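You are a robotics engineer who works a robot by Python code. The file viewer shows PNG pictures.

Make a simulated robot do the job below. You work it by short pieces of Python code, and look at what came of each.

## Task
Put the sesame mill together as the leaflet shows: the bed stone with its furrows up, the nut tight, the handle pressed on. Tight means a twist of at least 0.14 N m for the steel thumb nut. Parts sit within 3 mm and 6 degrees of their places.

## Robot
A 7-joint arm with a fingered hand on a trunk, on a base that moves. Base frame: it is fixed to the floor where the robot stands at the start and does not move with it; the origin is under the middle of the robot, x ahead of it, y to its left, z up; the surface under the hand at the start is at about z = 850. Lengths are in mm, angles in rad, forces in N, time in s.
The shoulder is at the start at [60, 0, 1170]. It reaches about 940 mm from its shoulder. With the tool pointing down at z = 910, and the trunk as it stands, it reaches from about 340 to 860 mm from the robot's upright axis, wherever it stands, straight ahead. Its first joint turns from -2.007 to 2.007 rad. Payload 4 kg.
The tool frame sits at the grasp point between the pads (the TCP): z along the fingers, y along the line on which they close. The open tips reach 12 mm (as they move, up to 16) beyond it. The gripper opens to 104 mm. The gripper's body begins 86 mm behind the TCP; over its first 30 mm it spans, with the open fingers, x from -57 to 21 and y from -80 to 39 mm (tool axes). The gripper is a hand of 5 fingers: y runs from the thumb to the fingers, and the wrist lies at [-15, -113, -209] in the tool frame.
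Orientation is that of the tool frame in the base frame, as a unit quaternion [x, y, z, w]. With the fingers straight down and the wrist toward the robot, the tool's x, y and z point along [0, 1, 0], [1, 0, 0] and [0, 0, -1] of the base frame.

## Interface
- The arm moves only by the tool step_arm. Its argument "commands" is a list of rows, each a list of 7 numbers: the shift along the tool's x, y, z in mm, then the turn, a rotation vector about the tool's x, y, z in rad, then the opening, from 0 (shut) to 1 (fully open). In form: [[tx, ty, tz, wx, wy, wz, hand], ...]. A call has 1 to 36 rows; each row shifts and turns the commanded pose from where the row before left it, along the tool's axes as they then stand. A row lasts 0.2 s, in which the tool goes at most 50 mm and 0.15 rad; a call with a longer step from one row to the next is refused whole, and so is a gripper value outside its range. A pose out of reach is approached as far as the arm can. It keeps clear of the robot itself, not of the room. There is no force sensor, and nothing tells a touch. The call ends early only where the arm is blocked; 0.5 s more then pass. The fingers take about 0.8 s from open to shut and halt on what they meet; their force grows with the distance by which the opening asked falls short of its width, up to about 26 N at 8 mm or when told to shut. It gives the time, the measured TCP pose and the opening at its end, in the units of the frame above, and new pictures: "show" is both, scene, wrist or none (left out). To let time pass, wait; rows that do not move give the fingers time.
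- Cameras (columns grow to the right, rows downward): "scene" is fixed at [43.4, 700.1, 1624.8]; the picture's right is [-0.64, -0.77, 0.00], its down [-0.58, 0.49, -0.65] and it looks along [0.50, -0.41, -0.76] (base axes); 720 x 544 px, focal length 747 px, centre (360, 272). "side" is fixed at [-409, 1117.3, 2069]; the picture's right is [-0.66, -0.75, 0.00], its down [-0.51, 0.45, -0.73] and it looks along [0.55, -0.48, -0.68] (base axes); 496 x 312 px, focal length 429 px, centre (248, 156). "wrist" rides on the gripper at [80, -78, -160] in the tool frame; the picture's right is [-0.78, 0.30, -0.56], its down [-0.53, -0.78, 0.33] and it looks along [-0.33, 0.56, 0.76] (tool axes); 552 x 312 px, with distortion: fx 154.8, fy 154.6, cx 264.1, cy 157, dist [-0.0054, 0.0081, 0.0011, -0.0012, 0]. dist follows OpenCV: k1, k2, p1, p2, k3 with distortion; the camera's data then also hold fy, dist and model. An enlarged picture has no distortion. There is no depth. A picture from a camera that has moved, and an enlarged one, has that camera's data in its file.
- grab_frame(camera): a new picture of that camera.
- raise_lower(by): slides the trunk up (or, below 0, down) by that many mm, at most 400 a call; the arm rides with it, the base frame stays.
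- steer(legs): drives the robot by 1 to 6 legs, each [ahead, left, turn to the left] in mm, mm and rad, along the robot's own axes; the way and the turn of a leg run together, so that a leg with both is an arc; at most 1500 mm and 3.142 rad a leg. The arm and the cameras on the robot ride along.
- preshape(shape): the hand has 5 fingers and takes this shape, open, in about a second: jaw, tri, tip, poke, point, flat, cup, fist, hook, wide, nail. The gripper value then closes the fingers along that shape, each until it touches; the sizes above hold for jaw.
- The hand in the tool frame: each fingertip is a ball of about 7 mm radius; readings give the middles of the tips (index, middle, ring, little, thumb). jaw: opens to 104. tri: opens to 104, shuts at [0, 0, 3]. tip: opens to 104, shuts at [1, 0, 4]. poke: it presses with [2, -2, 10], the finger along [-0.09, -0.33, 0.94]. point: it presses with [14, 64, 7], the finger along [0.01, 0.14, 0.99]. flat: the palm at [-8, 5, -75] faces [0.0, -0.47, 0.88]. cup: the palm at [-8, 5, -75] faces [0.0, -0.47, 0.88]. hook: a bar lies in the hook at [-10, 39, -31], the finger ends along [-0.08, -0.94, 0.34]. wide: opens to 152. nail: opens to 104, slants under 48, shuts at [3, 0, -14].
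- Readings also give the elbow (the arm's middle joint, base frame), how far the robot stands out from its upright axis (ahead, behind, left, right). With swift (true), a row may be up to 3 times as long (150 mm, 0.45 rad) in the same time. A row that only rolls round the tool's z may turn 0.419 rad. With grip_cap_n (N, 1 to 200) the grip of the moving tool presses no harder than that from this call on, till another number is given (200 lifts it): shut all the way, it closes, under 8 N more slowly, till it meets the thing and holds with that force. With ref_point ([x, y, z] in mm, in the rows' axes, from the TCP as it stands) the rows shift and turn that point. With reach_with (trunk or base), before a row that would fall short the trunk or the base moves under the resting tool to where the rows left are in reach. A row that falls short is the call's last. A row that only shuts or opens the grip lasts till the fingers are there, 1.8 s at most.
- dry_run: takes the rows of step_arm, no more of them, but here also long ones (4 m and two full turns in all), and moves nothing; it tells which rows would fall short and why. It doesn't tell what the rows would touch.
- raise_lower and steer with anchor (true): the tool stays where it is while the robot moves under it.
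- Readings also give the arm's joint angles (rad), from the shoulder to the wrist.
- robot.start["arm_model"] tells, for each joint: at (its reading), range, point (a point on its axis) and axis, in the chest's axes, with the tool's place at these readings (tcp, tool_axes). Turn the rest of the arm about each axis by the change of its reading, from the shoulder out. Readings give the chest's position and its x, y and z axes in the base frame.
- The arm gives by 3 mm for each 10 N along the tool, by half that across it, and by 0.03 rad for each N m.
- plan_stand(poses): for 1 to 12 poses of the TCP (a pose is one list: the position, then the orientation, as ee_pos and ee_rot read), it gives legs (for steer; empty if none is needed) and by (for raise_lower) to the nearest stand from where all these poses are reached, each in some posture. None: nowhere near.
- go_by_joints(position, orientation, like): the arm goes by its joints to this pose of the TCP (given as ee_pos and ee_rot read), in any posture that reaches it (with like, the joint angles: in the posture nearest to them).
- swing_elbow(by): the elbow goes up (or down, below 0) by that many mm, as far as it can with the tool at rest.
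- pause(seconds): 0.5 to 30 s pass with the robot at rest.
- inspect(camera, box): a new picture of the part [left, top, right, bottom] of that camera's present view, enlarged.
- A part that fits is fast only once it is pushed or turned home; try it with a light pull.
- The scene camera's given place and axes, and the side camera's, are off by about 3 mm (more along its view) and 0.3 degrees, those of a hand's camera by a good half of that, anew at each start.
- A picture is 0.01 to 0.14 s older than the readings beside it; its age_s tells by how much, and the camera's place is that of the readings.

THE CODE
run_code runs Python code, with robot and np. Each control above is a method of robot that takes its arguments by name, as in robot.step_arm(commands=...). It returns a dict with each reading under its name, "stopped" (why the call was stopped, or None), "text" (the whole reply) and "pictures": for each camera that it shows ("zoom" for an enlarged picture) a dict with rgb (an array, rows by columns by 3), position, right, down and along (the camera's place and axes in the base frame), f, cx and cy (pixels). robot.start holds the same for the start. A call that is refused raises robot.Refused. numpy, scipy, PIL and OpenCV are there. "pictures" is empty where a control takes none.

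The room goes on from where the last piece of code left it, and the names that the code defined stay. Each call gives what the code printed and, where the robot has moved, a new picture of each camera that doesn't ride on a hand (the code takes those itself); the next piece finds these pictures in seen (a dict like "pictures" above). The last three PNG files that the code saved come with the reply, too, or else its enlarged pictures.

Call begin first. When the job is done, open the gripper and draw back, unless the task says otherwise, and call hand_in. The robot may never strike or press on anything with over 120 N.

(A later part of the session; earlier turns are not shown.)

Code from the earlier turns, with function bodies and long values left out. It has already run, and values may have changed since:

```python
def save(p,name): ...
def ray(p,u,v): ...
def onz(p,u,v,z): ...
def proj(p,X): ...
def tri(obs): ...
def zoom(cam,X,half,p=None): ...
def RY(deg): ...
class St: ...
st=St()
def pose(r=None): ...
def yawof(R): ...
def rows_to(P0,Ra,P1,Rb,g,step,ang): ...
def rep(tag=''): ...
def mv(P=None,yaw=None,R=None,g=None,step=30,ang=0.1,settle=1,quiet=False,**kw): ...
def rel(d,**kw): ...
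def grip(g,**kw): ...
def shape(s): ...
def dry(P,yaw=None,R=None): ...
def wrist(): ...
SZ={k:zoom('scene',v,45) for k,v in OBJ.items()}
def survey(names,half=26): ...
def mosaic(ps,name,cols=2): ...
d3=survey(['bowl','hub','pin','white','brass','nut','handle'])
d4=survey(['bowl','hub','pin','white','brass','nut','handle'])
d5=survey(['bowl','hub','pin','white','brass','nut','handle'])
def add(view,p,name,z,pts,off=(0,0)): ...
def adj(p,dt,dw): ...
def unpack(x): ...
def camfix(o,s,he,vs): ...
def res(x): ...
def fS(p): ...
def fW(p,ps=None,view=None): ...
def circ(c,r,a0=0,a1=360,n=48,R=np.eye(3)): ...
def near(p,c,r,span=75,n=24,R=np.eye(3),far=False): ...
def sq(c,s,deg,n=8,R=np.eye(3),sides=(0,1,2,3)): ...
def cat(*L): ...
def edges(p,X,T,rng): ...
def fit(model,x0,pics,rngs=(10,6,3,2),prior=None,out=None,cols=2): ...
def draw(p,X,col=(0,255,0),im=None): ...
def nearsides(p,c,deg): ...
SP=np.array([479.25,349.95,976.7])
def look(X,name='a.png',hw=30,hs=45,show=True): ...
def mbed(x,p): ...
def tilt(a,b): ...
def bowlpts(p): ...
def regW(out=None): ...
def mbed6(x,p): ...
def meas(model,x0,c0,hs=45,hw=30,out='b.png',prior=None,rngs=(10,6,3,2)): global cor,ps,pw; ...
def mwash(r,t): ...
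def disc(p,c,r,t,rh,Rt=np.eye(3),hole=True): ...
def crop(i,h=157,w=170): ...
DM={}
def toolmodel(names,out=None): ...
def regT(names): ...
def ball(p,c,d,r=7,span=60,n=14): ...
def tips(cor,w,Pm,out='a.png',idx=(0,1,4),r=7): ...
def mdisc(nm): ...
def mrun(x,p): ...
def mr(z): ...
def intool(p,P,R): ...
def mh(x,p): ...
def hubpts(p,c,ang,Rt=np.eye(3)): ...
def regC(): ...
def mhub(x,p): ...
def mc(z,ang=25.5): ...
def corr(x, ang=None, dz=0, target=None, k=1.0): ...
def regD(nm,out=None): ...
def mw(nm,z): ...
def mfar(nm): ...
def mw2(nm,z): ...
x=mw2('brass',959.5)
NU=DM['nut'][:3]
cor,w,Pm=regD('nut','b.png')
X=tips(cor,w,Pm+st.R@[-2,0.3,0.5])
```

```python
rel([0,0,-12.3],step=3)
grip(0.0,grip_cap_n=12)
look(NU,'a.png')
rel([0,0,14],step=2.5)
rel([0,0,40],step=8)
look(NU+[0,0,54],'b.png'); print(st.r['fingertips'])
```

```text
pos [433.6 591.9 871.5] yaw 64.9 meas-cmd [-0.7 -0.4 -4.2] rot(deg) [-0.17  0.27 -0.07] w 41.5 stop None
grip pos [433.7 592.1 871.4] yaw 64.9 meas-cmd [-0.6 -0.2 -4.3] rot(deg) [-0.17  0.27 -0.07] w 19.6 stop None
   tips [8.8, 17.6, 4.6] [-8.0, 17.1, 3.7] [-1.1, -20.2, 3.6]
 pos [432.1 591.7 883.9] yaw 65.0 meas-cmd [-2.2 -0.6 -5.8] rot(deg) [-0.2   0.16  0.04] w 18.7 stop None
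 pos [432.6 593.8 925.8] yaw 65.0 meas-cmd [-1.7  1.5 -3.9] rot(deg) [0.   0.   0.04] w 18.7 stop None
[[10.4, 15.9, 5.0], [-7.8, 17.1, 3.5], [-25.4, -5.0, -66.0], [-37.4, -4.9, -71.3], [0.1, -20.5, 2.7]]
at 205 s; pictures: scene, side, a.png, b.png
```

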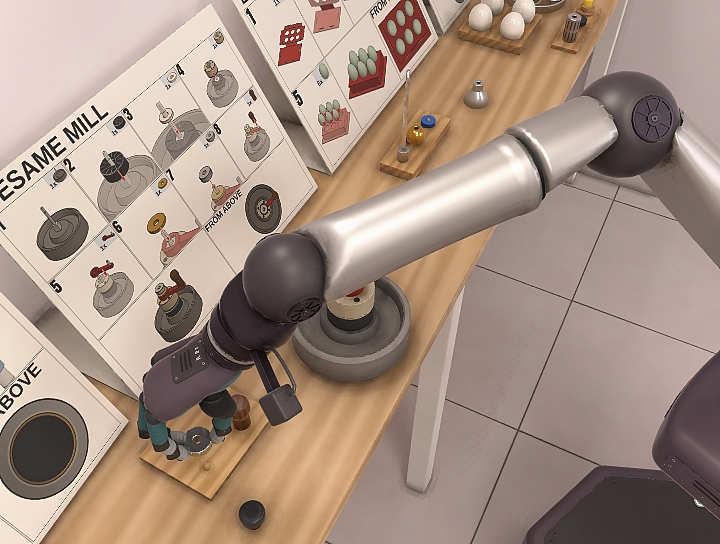

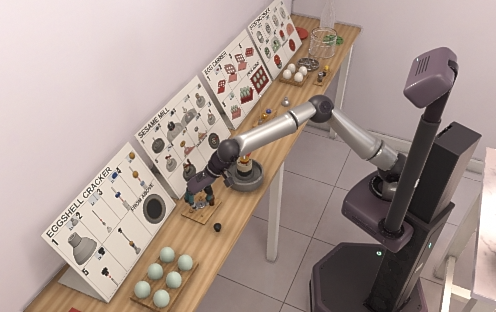

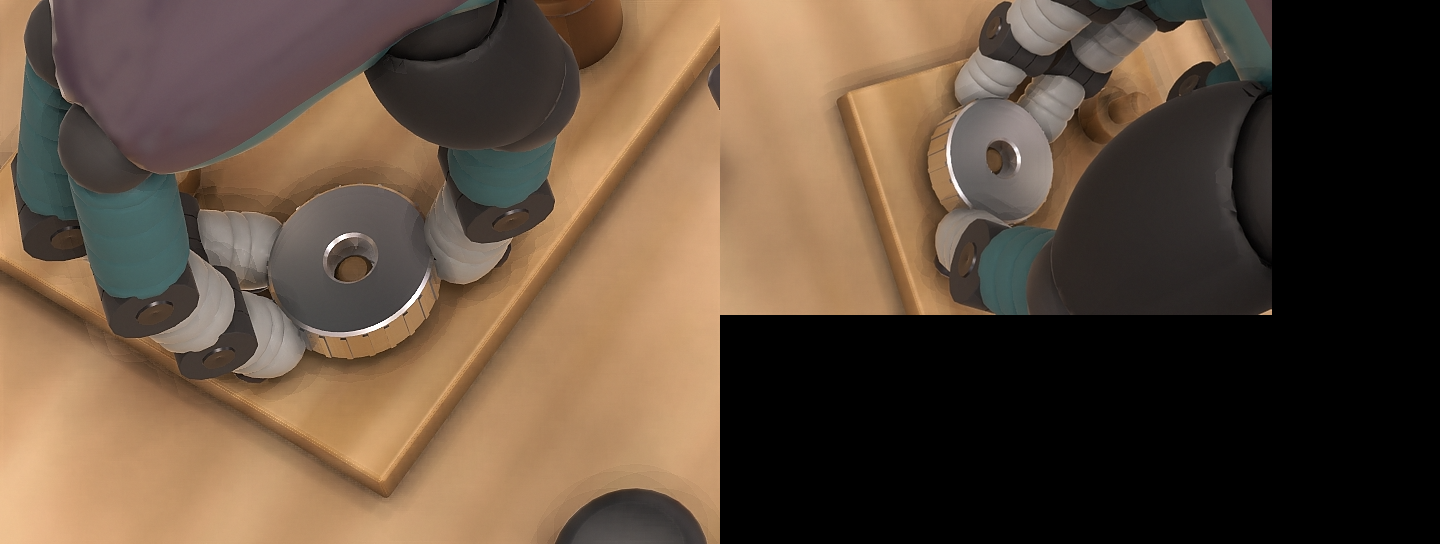

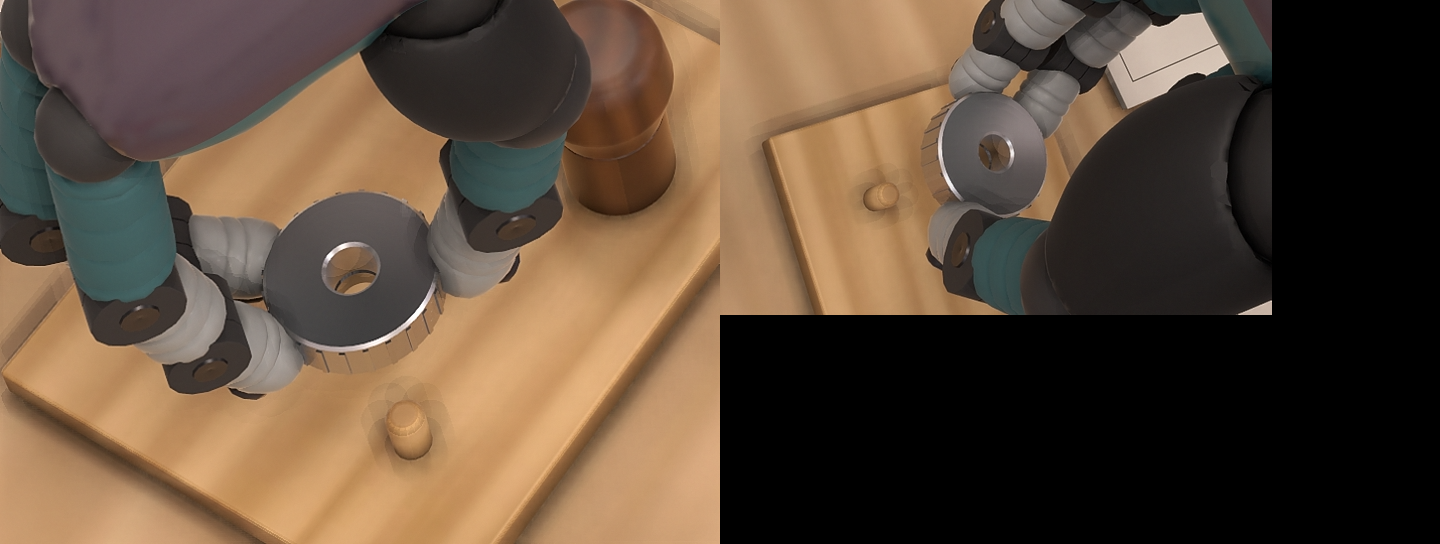

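```python
rel([0,0,110],step=20)
mv([479,350.5,1040],step=20)
mv([479,350.5,1008],step=8)
def mnut(x,p):
    Rt=tilt(x[3],x[4]); c=np.array(x[:3])
    return cat(circ(c,14.6,R=Rt),circ(c,4.77,n=20,R=Rt))
# check the top-face model on the old pictures
pp=[fS(SZ['nut']),fW(d3['nut'],view=3),fW(d4['nut'],view=4),fW(d5['nut'],view=5)]
xx=fit(lambda x,p:cat(near(p,x[:3],x[3],span=85,n=24),near(p,x[:3],x[4],span=70,n=24,far=True),near(p,x[:3],x[5],span=80,n=12),near(p,x[:3],x[6],span=60,n=12,far=True)),[*NU,14.2,14.6,4.77,4.9],pp,rngs=(3,2,1.5)); mosaic([crop(i) for i in fit.ims],'c.png',4)
x=mw2('nut',1003.3)
print(st.r['text'])
```

```text
pos [ 430.6  594.4 1034.8] yaw 65.2 meas-cmd [-3.7  2.1 -4.9] rot(deg) [-0.11  0.02  0.18] w 18.7 stop None
 pos [ 479.3  351.8 1034.1] yaw 65.2 meas-cmd [ 0.3  1.3 -5.9] rot(deg) [-0.14 -0.09  0.18] w 19.2 stop None
 pos [ 477.5  350.4 1003.3] yaw 65.2 meas-cmd [-1.5 -0.1 -4.7] rot(deg) [-0.11  0.02  0.18] w 18.8 stop None
  fit [433.95 592.06 871.12  14.34  14.58   4.78   4.31] med res 0.26 n 288
  fit [0.08 0.26 1.42 0.13 0.26 0.  ] med res 0.08 n 129
  fit [ 479.88  348.98 1002.63] med res 0.30 n 76
offset from spindle [ 0.63 -0.97] z 1002.6294239857094 in tool [-2.76 -0.29  0.67]
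  fit [ 479.68  349.16 1003.01   -0.59    1.16] med res 0.33 n 109
offset [ 0.43 -0.79]
t: 211.5
ee_pos: [477.5, 350.4, 1003.3]
ee_rot: [0.215, 0.977, -0.001, 0.0]
width: 18.8
shape: tri
fingertips: [[9.1, 15.9, 3.9], [-8.3, 16.9, 4.3], [-25.3, -4.4, -66.3], [-37.4, -4.9, -71.3], [-1.6, -20.0, 2.6]]
joint angles: [0.291, 0.705, 1.337, 1.534, -0.641, 0.806, -0.08]
elbow: [279.0, -64.3, 1255.0]
joints allow a turn about the tool's z of: [2.618, -1.745]
trunk travel left (down, up): [-570.0, 420.0]
robot x, y, heading: [0.5, 0.8, -0.0]
stands out: [544.0, 276.0, 401.0, 276.0]
chest position: [1.9, 1.1, 990.6]
chest axes: [[1.0, 0.0, -0.0015], [0.0, 1.0, -0.0011], [0.0015, 0.0011, 1.0]]
at 212 s; pictures: scene, side, c.png, a.png, b.png
```

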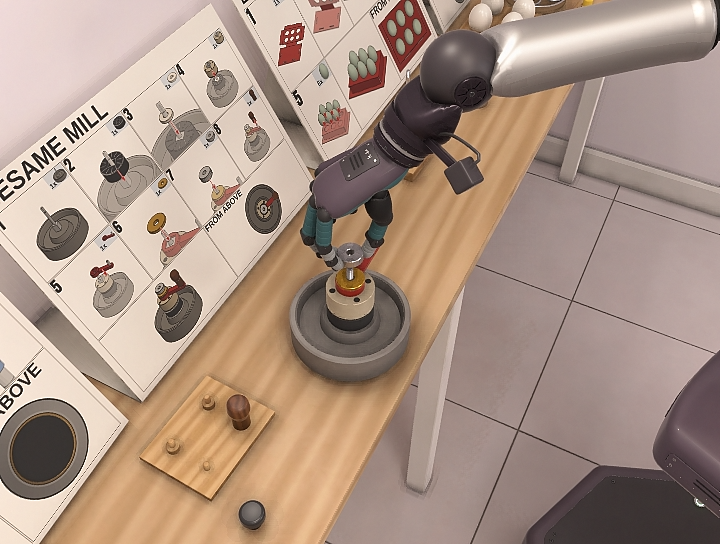

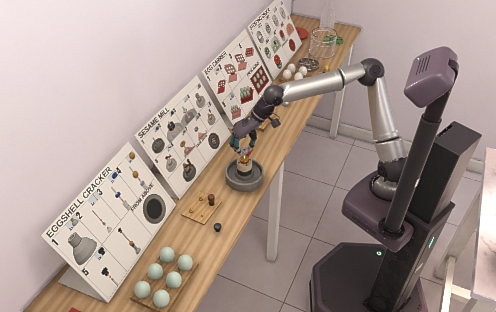

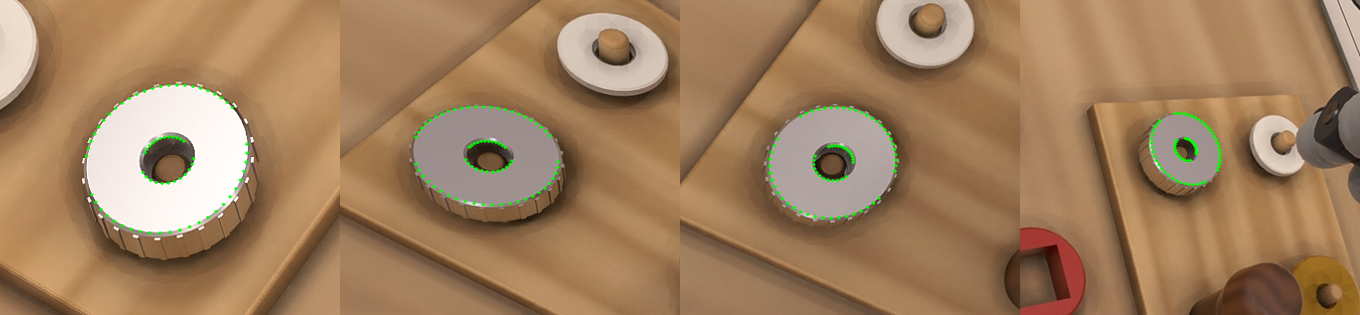

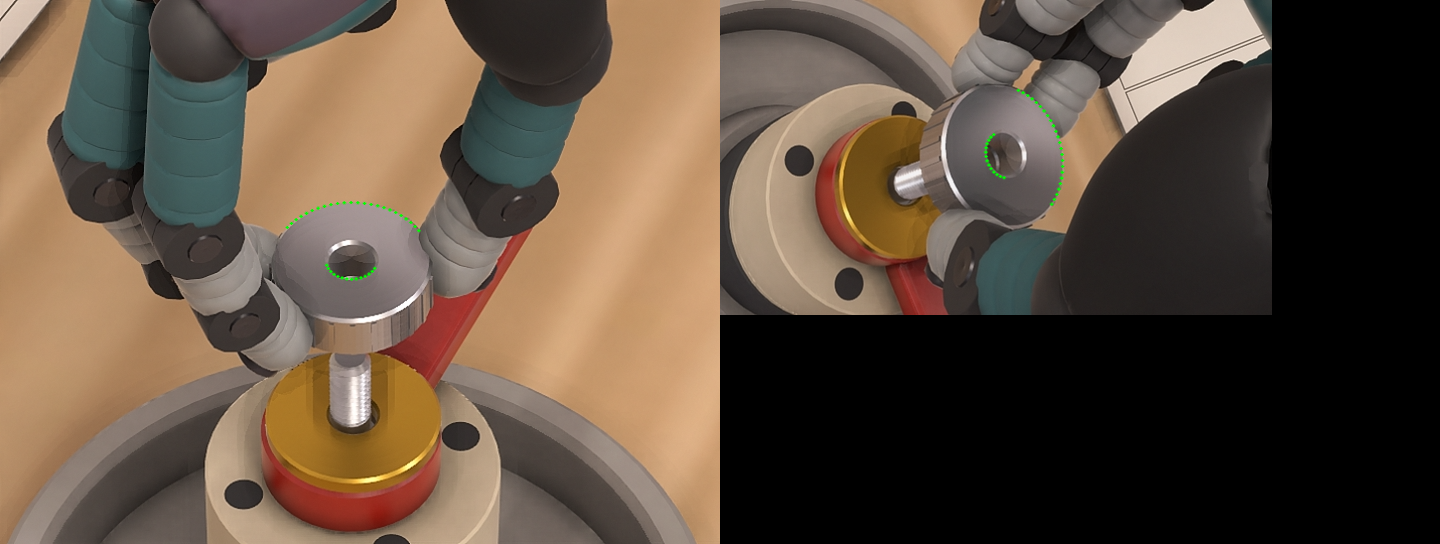

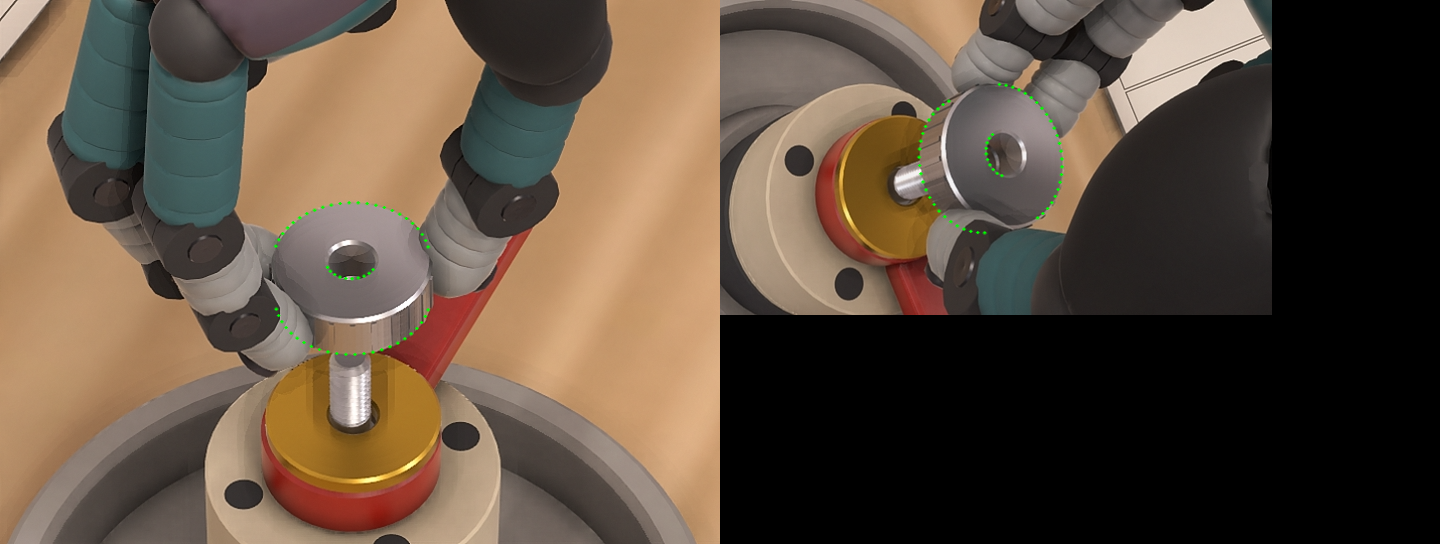

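```python
import io,contextlib
def quiet(f,*a,**k):
    with contextlib.redirect_stdout(io.StringIO()): return f(*a,**k)
CAL=[];IM=[]
for yw in (95,120,80,40,0,-40,65):
    mv(yaw=yw,ang=0.1)
    x=quiet(mw2,'nut',1003)
    P,R=pose(); CAL.append((yw,x.copy(),P)); print('  nut',x[:3]-[*SP[:2],0],x[3:],'tips',st.r['fingertips'][0],st.r['fingertips'][4],'q',st.r['joint angles'],'elbow',st.r['elbow'])
    IM+=[crop(i) for i in fit.ims]
mosaic(IM,'a.png',4)
```

```text
pos [ 477.2  350.3 1002.9] yaw 94.8 meas-cmd [-1.8 -0.2 -5.1] rot(deg) [-0.34 -0.01 -0.19] w 18.8 stop None
  nut [   0.26   -0.84 1002.27] [-1.08 -0.44] tips [9.1, 15.9, 3.9] [-1.6, -20.0, 2.6] q [0.25, 0.969, 1.504, 1.342, -0.607, 1.108, -0.634] elbow [339.8, -72.3, 1188.8]
 pos [ 477.2  350.8 1002.5] yaw 120.1 meas-cmd [-1.8  0.3 -5.5] rot(deg) [-0.06  0.22  0.13] w 18.8 stop None
  nut [   0.63   -0.3  1002.42] [-0.3  0.4] tips [9.1, 15.9, 3.9] [-1.6, -20.0, 2.6] q [0.115, 1.098, 1.548, 1.112, -0.571, 1.431, -1.049] elbow [370.1, -37.8, 1147.0]
 pos [ 477.2  350.8 1002.2] yaw 80.0 meas-cmd [-1.8  0.3 -5.8] rot(deg) [-0.09  0.24  0.02] w 18.9 stop None
  nut [   0.25   -0.51 1002.24] [-0.27 -0.48] tips [9.1, 15.9, 3.9] [-1.6, -20.0, 2.6] q [0.293, 0.86, 1.443, 1.452, -0.634, 0.939, -0.363] elbow [315.1, -76.9, 1217.3]
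 pos [ 477.3  350.4 1002.5] yaw 40.0 meas-cmd [-1.7 -0.1 -5.5] rot(deg) [-0.3  -0.11  0.05] w 18.9 stop None
  nut [  -0.08   -0.66 1002.27] [-1.35  0.3 ] tips [9.1, 15.9, 3.9] [-1.6, -20.0, 2.6] q [0.126, 0.471, 1.068, 1.611, -0.71, 0.714, 0.464] elbow [217.8, -19.4, 1301.2]
 pos [ 477.1  351.1 1003.4] yaw -0.0 meas-cmd [-1.9  0.6 -4.6] rot(deg) [ 0.08 -0.08  0.  ] w 18.5 stop None
  nut [   0.      0.02 1002.15] [-1.67  0.69] tips [10.9, 15.8, 4.4] [-1.6, -20.0, 2.6] q [-0.283, 0.424, 0.744, 1.539, -0.949, 1.042, 1.332] elbow [195.2, 41.8, 1310.7]
 pos [ 477.2  351.1 1003.3] yaw -39.8 meas-cmd [-1.8  0.6 -4.7] rot(deg) [ 0.05 -0.1   0.16] w 18.5 stop None
  nut [  -0.3    -0.98 1000.17] [-3.25 -1.47] tips [10.9, 15.8, 4.4] [-1.6, -20.0, 2.6] q [-0.545, 0.595, 0.593, 1.26, -0.953, 1.559, 1.88] elbow [226.5, 101.1, 1282.4]
 pos [ 477.4  350.8 1003.5] yaw 64.9 meas-cmd [-1.6  0.3 -4.5] rot(deg) [-0.09  0.14 -0.07] w 19.2 stop None
  nut [   0.23   -1.37 1002.65] [ 1.06 -1.35] tips [9.1, 15.4, 4.3] [-1.0, -20.8, 4.1] q [0.284, 0.695, 1.321, 1.534, -0.621, 0.799, -0.087] elbow [274.1, -62.9, 1258.4]
at 227 s; pictures: scene, side, b.png, a.png
```

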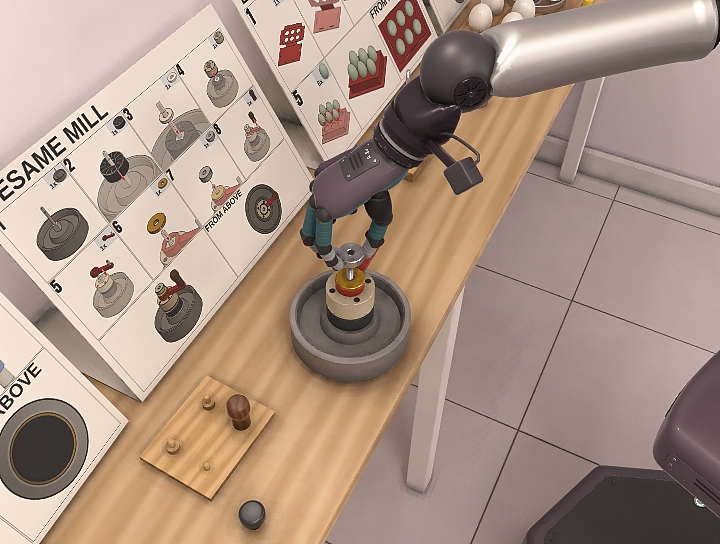

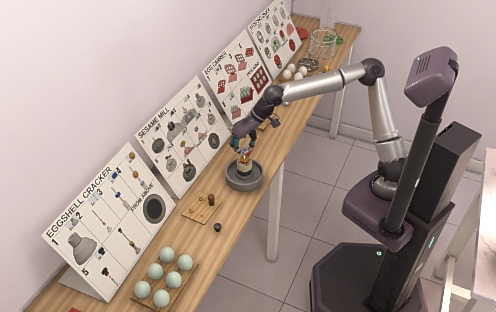

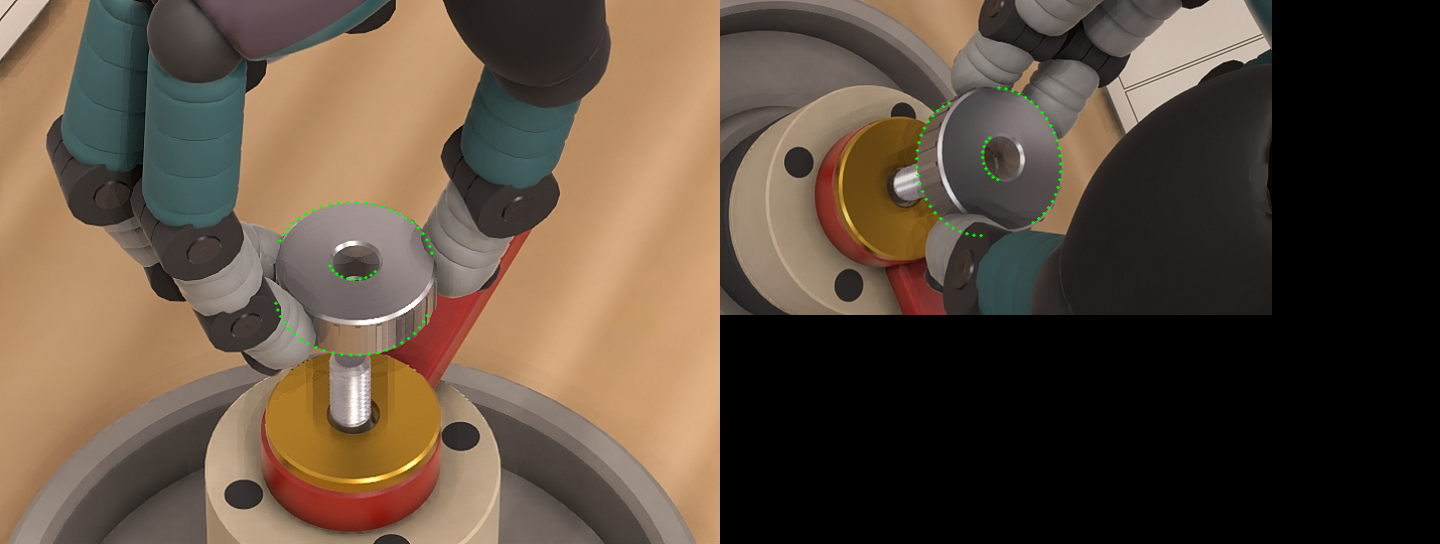

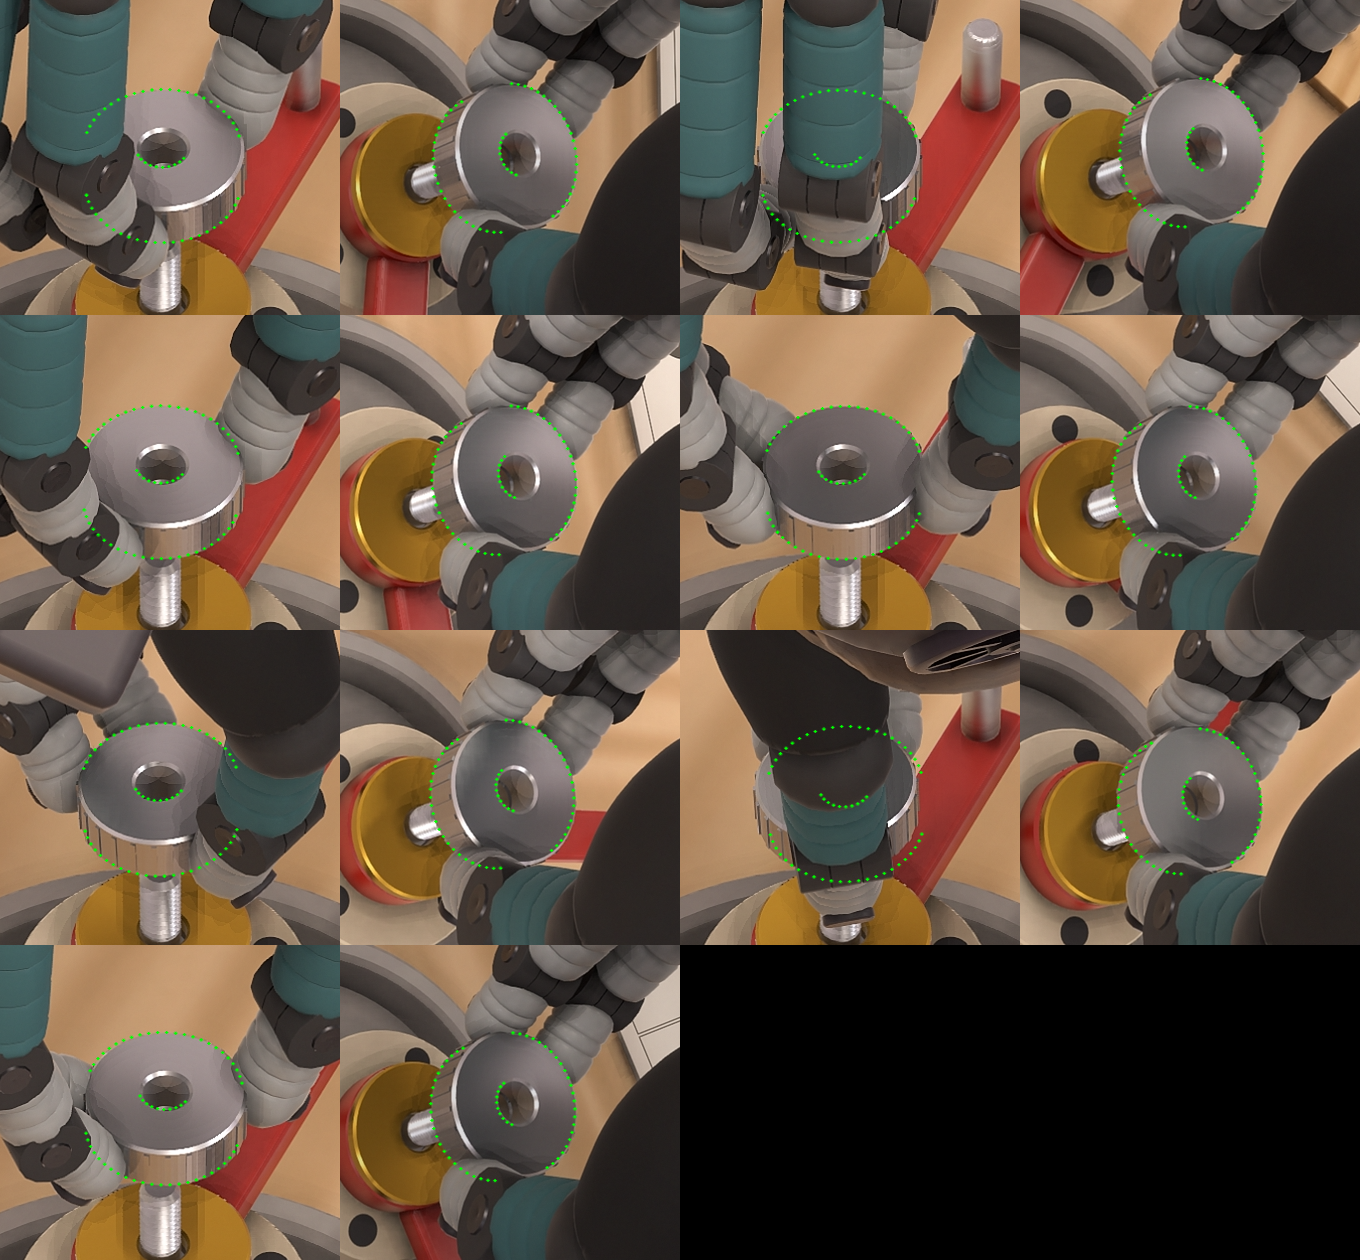

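```python
mv([478.8,351.2,1000],yaw=78,step=3)
def nutz(z,show=True):
    x=quiet(mw2,'nut',z)
    if show: print('  nut',x[:3]-[*SP[:2],0],'tilt',x[3:],'cmd-z %.2f'%(st.P[2]-x[2]),'tips',st.r['fingertips'][0],st.r['fingertips'][4])
    return x
x=nutz(994.4)
for k in range(5):
    d=np.clip((SP[:2]-x[:2])*0.6,-0.5,0.5) if k<2 else np.zeros(2)
    rel([*d,-2],step=1)
    x=nutz(x[2]-1.5)
    if st.P[2]-x[2]<4.4: break
```

```text
pos [477.  351.8 994.9] yaw 78.2 meas-cmd [-1.8  0.6 -5.1] rot(deg) [-0.11  0.01  0.18] w 18.9 stop None
  nut [ -0.44  -0.21 994.83] tilt [-0.44 -0.36] cmd-z 5.17 tips [9.3, 16.0, 4.4] [-0.5, -20.5, 3.7]
 pos [477.8 352.1 994.3] yaw 78.2 meas-cmd [-1.27  0.77 -3.7 ] rot(deg) [-0.11  0.01  0.18] w 18.9 stop None
  nut [ -1.02   0.14 992.84] tilt [ 0.28 -1.28] cmd-z 5.16 tips [9.3, 16.0, 4.4] [0.9, -19.9, 2.9]
 pos [478.1 352.5 989.8] yaw 78.2 meas-cmd [-1.47  1.26 -6.2 ] rot(deg) [-0.11  0.01  0.18] w 18.6 stop None
  nut [ -0.2    0.32 990.37] tilt [-0.66 -1.61] cmd-z 5.63 tips [9.3, 15.7, 5.5] [0.3, -19.9, 2.9]
 pos [479.1 352.  988.6] yaw 78.2 meas-cmd [-0.47  0.76 -5.4 ] rot(deg) [-0.11  0.01  0.18] w 18.6 stop None
  nut [ -0.01   0.14 988.2 ] tilt [-0.37 -1.98] cmd-z 5.80 tips [9.3, 15.7, 5.5] [0.3, -19.9, 2.9]
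 pos [479.2 351.8 986.7] yaw 78.2 meas-cmd [-0.37  0.56 -5.3 ] rot(deg) [-0.11  0.01  0.18] w 18.6 stop None
  nut [  0.28   0.06 986.52] tilt [-0.55 -0.89] cmd-z 5.48 tips [9.3, 15.7, 5.5] [0.3, -19.9, 2.9]
 pos [478.1 351.  985.3] yaw 78.2 meas-cmd [-1.47 -0.24 -4.7 ] rot(deg) [0.   0.   0.18] w 18.4 stop None
  nut [  0.9    0.4  985.16] tilt [-1.68  1.04] cmd-z 4.84 tips [9.3, 15.7, 5.5] [-0.3, -19.8, 3.5]
at 232 s; pictures: scene, side, a.png, b.png
```

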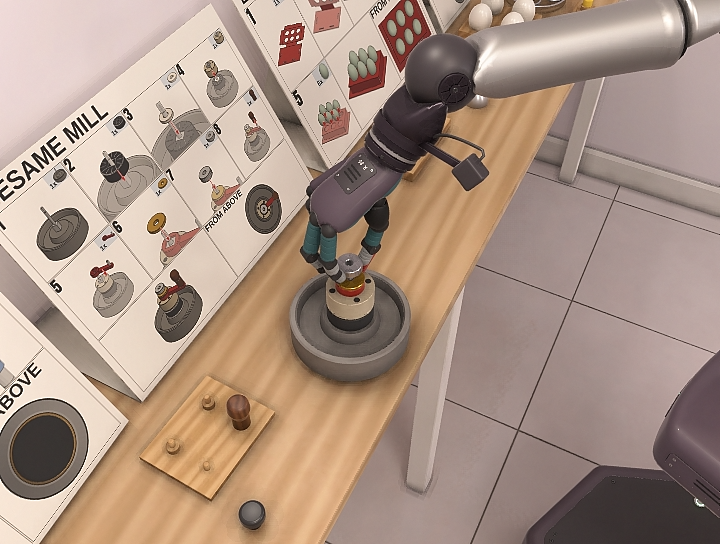

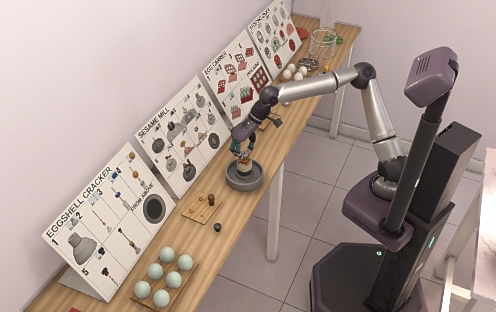

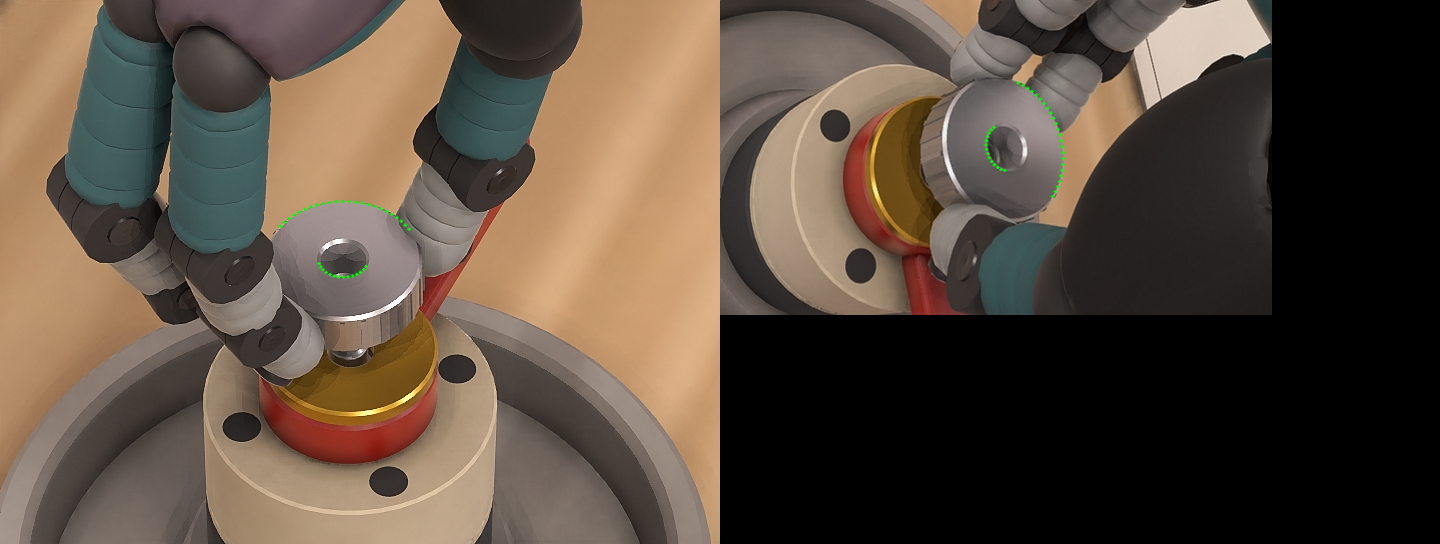

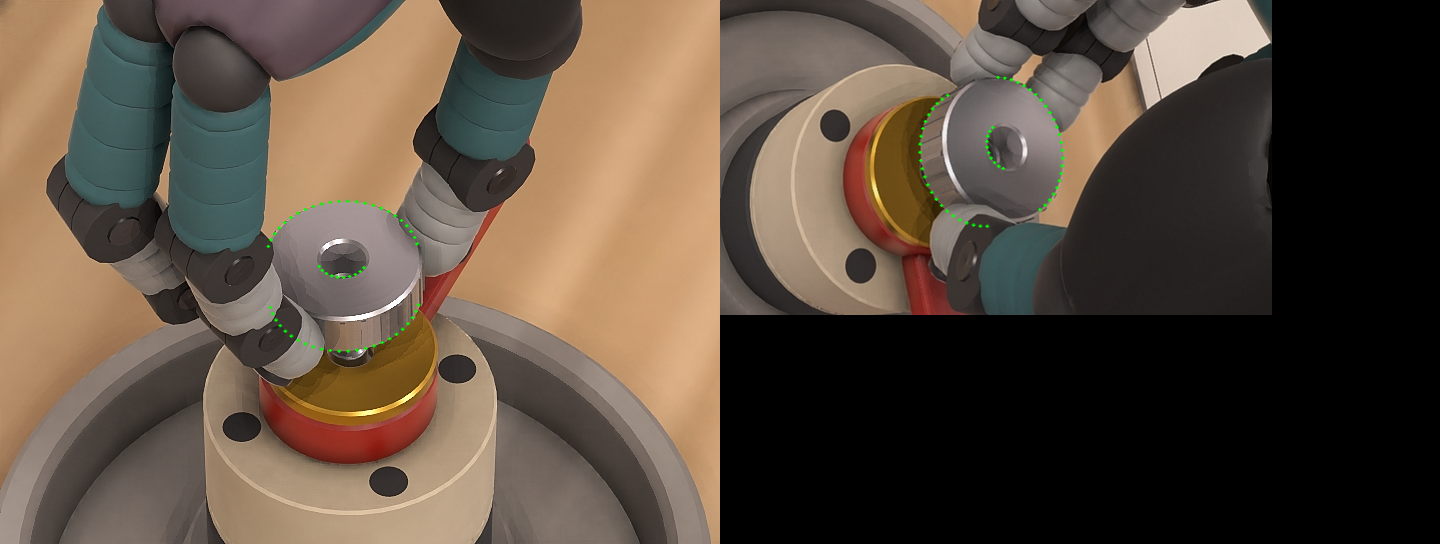

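```python
rel([-0.4,-0.1,-1.5],step=1)
x=nutz(984.2)
for k in range(3):
    if st.P[2]-x[2]<3.6: break
    rel([0,0,-1.5],step=1)
    x=nutz(x[2]-0.8)
```

```text
pos [476.4 352.2 983.4] yaw 78.2 meas-cmd [-2.77  1.06 -5.1 ] rot(deg) [-0.11  0.01  0.18] w 18.8 stop None
  nut [  0.51   0.19 982.38] tilt [-2.01  1.05] cmd-z 6.12 tips [9.4, 17.1, 5.4] [-0.3, -19.8, 3.5]
 pos [476.8 351.5 980.8] yaw 78.2 meas-cmd [-2.37  0.36 -6.2 ] rot(deg) [-0.11  0.01  0.18] w 18.7 stop None
  nut [  0.08   0.04 980.75] tilt [-0.44  0.71] cmd-z 6.25 tips [9.4, 17.1, 5.4] [0.1, -20.2, 3.0]
 pos [476.7 351.5 980.4] yaw 78.2 meas-cmd [-2.47  0.36 -5.1 ] rot(deg) [0.   0.   0.18] w 18.7 stop None
  nut [  0.08   0.13 980.77] tilt [-0.19  0.63] cmd-z 4.73 tips [9.4, 17.1, 5.4] [0.1, -20.2, 3.0]
 pos [478.4 351.3 981. ] yaw 78.2 meas-cmd [-0.77  0.16 -3.  ] rot(deg) [0.   0.   0.18] w 18.7 stop None
  nut [  0.1    0.15 980.77] tilt [-0.2   0.65] cmd-z 3.23 tips [9.2, 16.1, 4.5] [0.1, -20.2, 3.0]
at 235 s; pictures: scene, side, a.png, b.png
```

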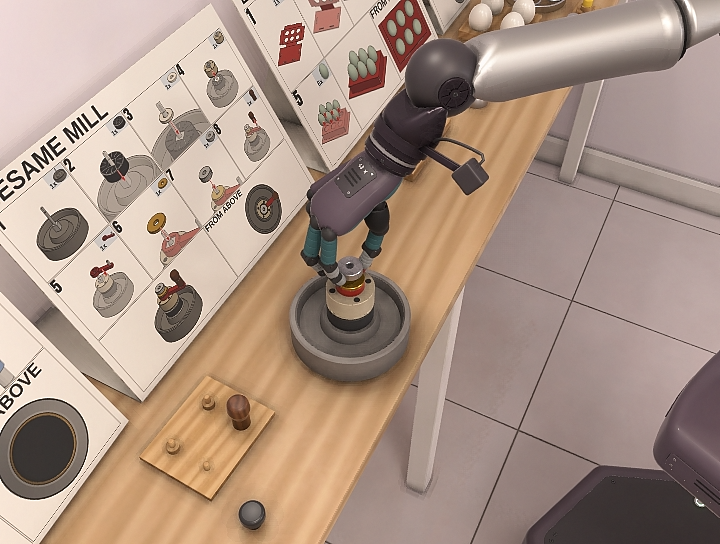

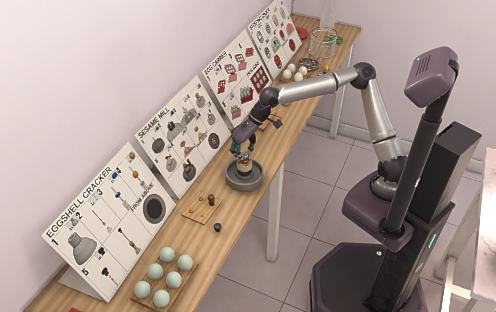

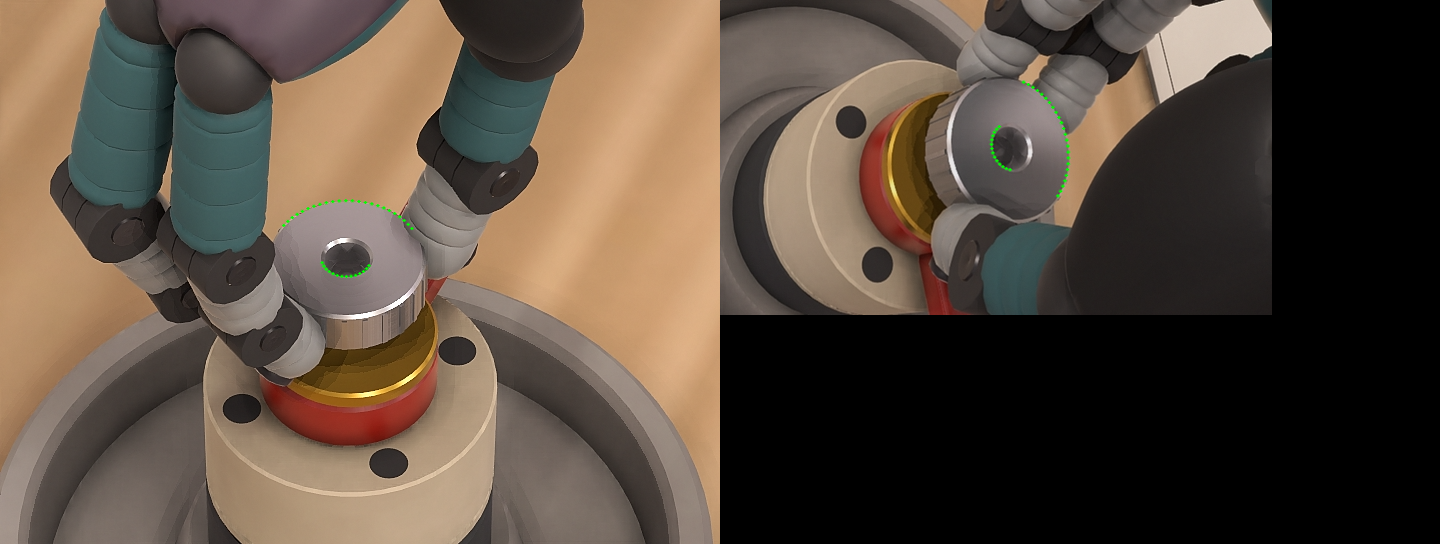

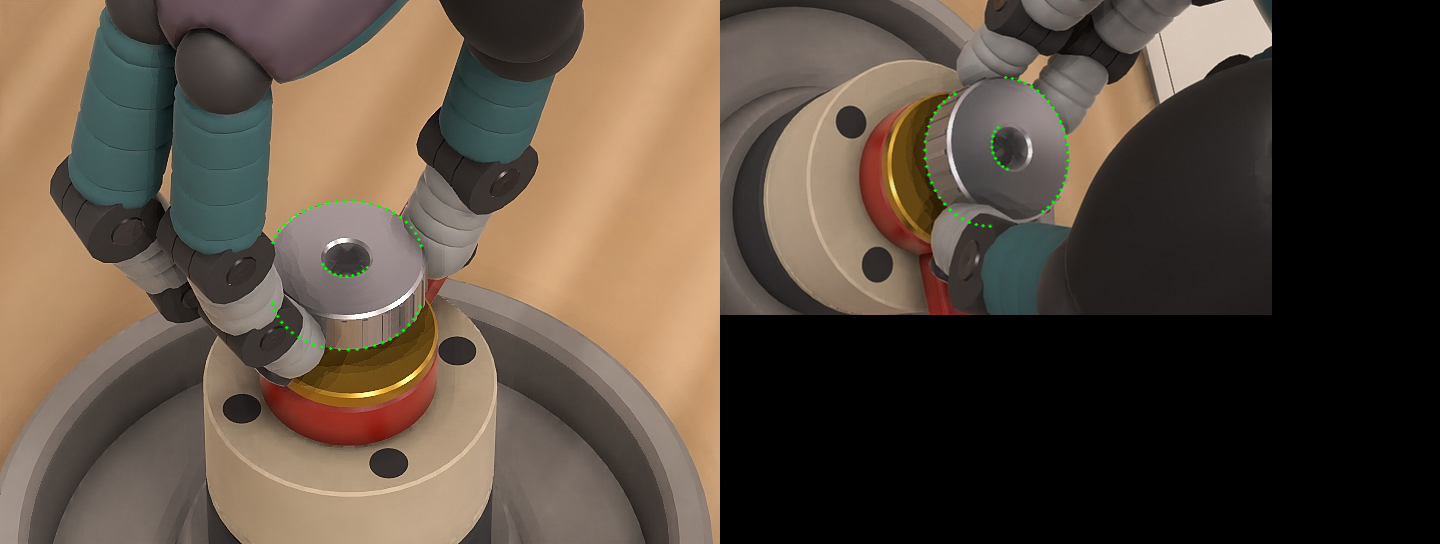

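```python
mv([479.0,351.1,984.8],step=1)
mv(yaw=40,ang=0.08); x=nutz(980.6)
mv([478.9,351.1,984.5],yaw=0,ang=0.08); x=nutz(980.4); a=fit.ims
mv([478.9,351.1,984.2],yaw=-45,ang=0.08)
look([*SP[:2],978],'a.png',hw=26); mosaic(a,'b.png')
```

```text
pos [478.3 351.5 980.9] yaw 78.2 meas-cmd [-0.7  0.4 -3.9] rot(deg) [0.   0.   0.18] w 18.7 stop None
 pos [478.4 351.6 981. ] yaw 40.2 meas-cmd [-0.6  0.5 -3.8] rot(deg) [0.05 0.1  0.2 ] w 18.4 stop None
  nut [ -0.07   0.04 980.81] tilt [0.18 0.91] cmd-z 3.99 tips [9.0, 16.5, 4.5] [-2.2, -19.4, 2.1]
 pos [478.8 351.  980.6] yaw 0.4 meas-cmd [-0.1 -0.1 -3.9] rot(deg) [ 0.24 -0.08  0.4 ] w 19.4 stop None
  nut [  0.62  -0.59 979.53] tilt [-0.38  0.54] cmd-z 4.97 tips [9.0, 16.5, 4.5] [-1.5, -19.9, 3.1]
 pos [477.6 351.6 980.3] yaw -44.5 meas-cmd [-1.3  0.5 -3.9] rot(deg) [-0.32 -0.13  0.54] w 19.3 stop None
at 243 s; pictures: scene, side, a.png, b.png
```

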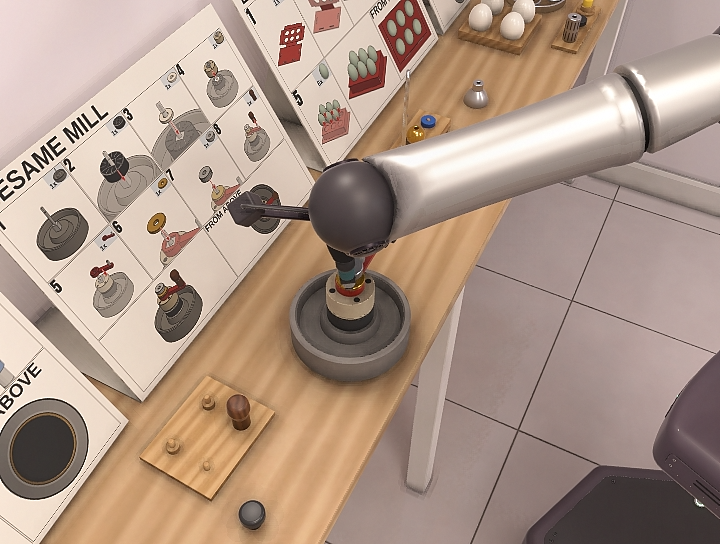

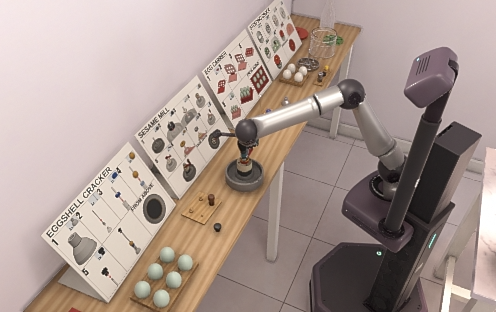

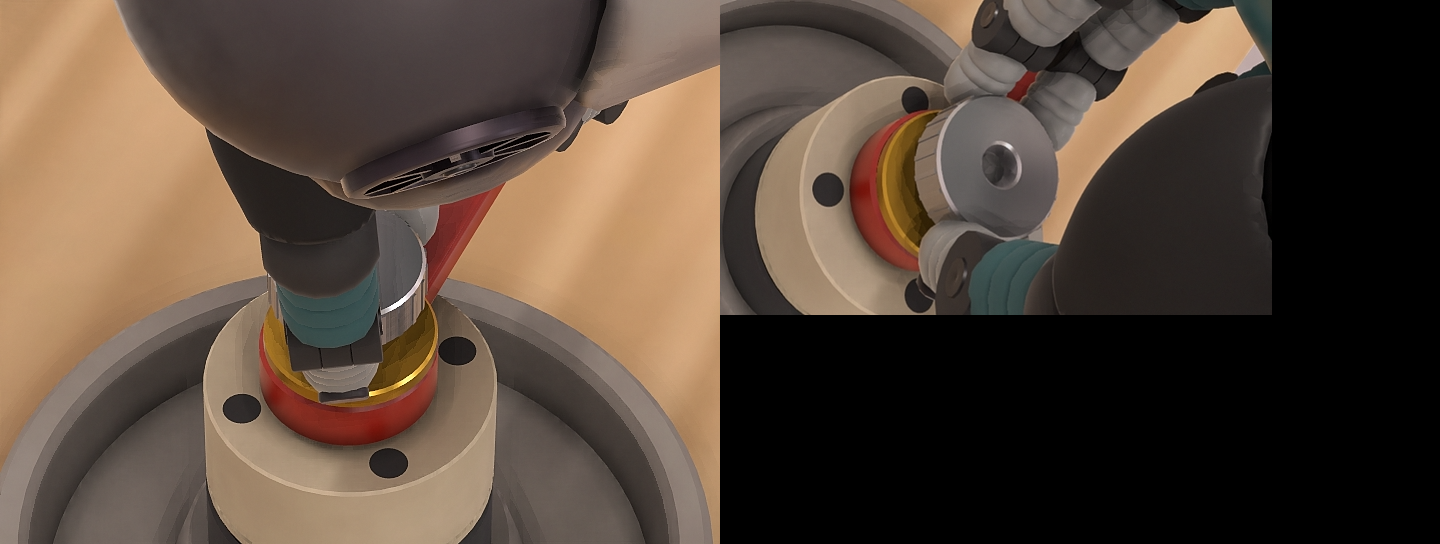

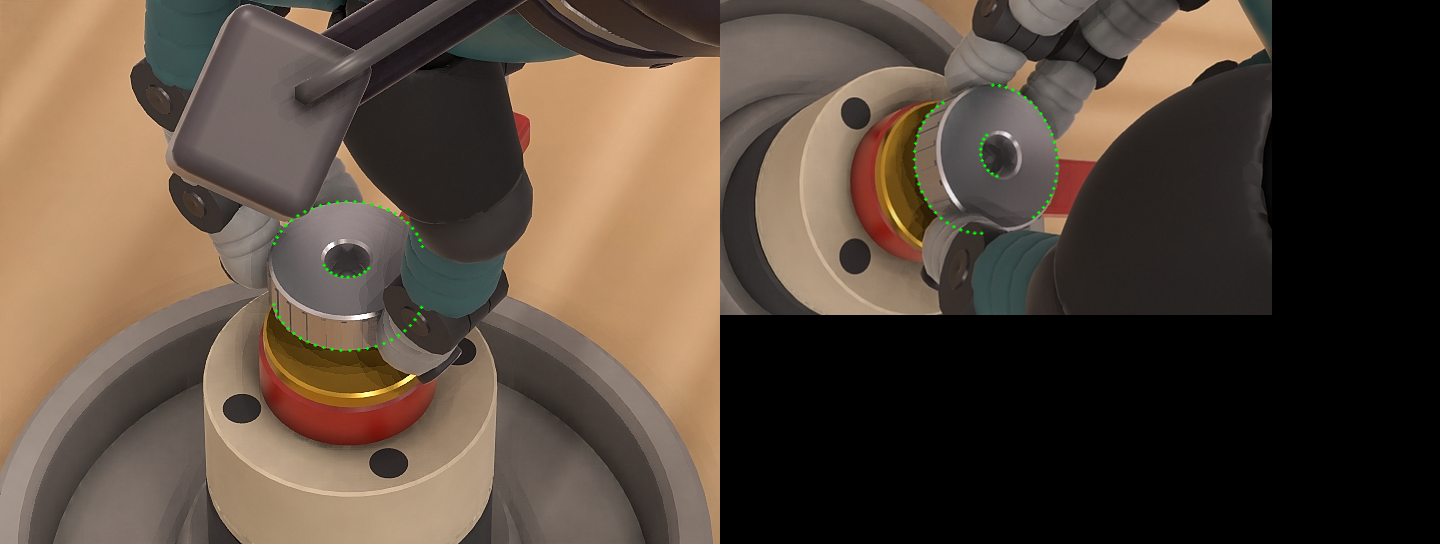

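```python
NZ=[]
def nz(z0,out=None):
    p=fS(zoom('scene',[*SP[:2],972],45))
    def m(x,p):
        c=np.array([SP[0]+x[1]*0.63,SP[1]+x[1]*0.777,x[0]])
        return cat(near(p,c,14.6,span=45,n=20,far=True),near(p,c,4.77,span=75,n=14))
    x=quiet(fit,m,[z0,0],[p],rngs=(6,3,2),out=out); NZ.append((x[0],p,fit.ims[0])); return x
grip(0.40)
mv([478.9,351.1,985.6],yaw=55,ang=0.14)
print(nz(980.4,'a.png')); x=nutz(980.4)
```

```text
grip pos [476.3 352.2 979.3] yaw -44.5 meas-cmd [-2.6  1.1 -4.9] rot(deg) [-0.17 -0.19  0.54] w 41.5 stop None
   tips [8.9, 27.5, 4.4] [-7.5, 28.6, 3.7] [0.6, -28.9, 3.1]
 pos [475.8 352.1 980.7] yaw 55.3 meas-cmd [-3.1  1.  -4.9] rot(deg) [-0.01  0.36  0.34] w 41.5 stop None
[980.15  -0.09]
  nut [  0.1   -0.14 980.2 ] tilt [0.4  0.65] cmd-z 5.40 tips [8.9, 27.5, 4.4] [0.6, -28.9, 3.1]
at 248 s; pictures: scene, side, a.png, b.png
```

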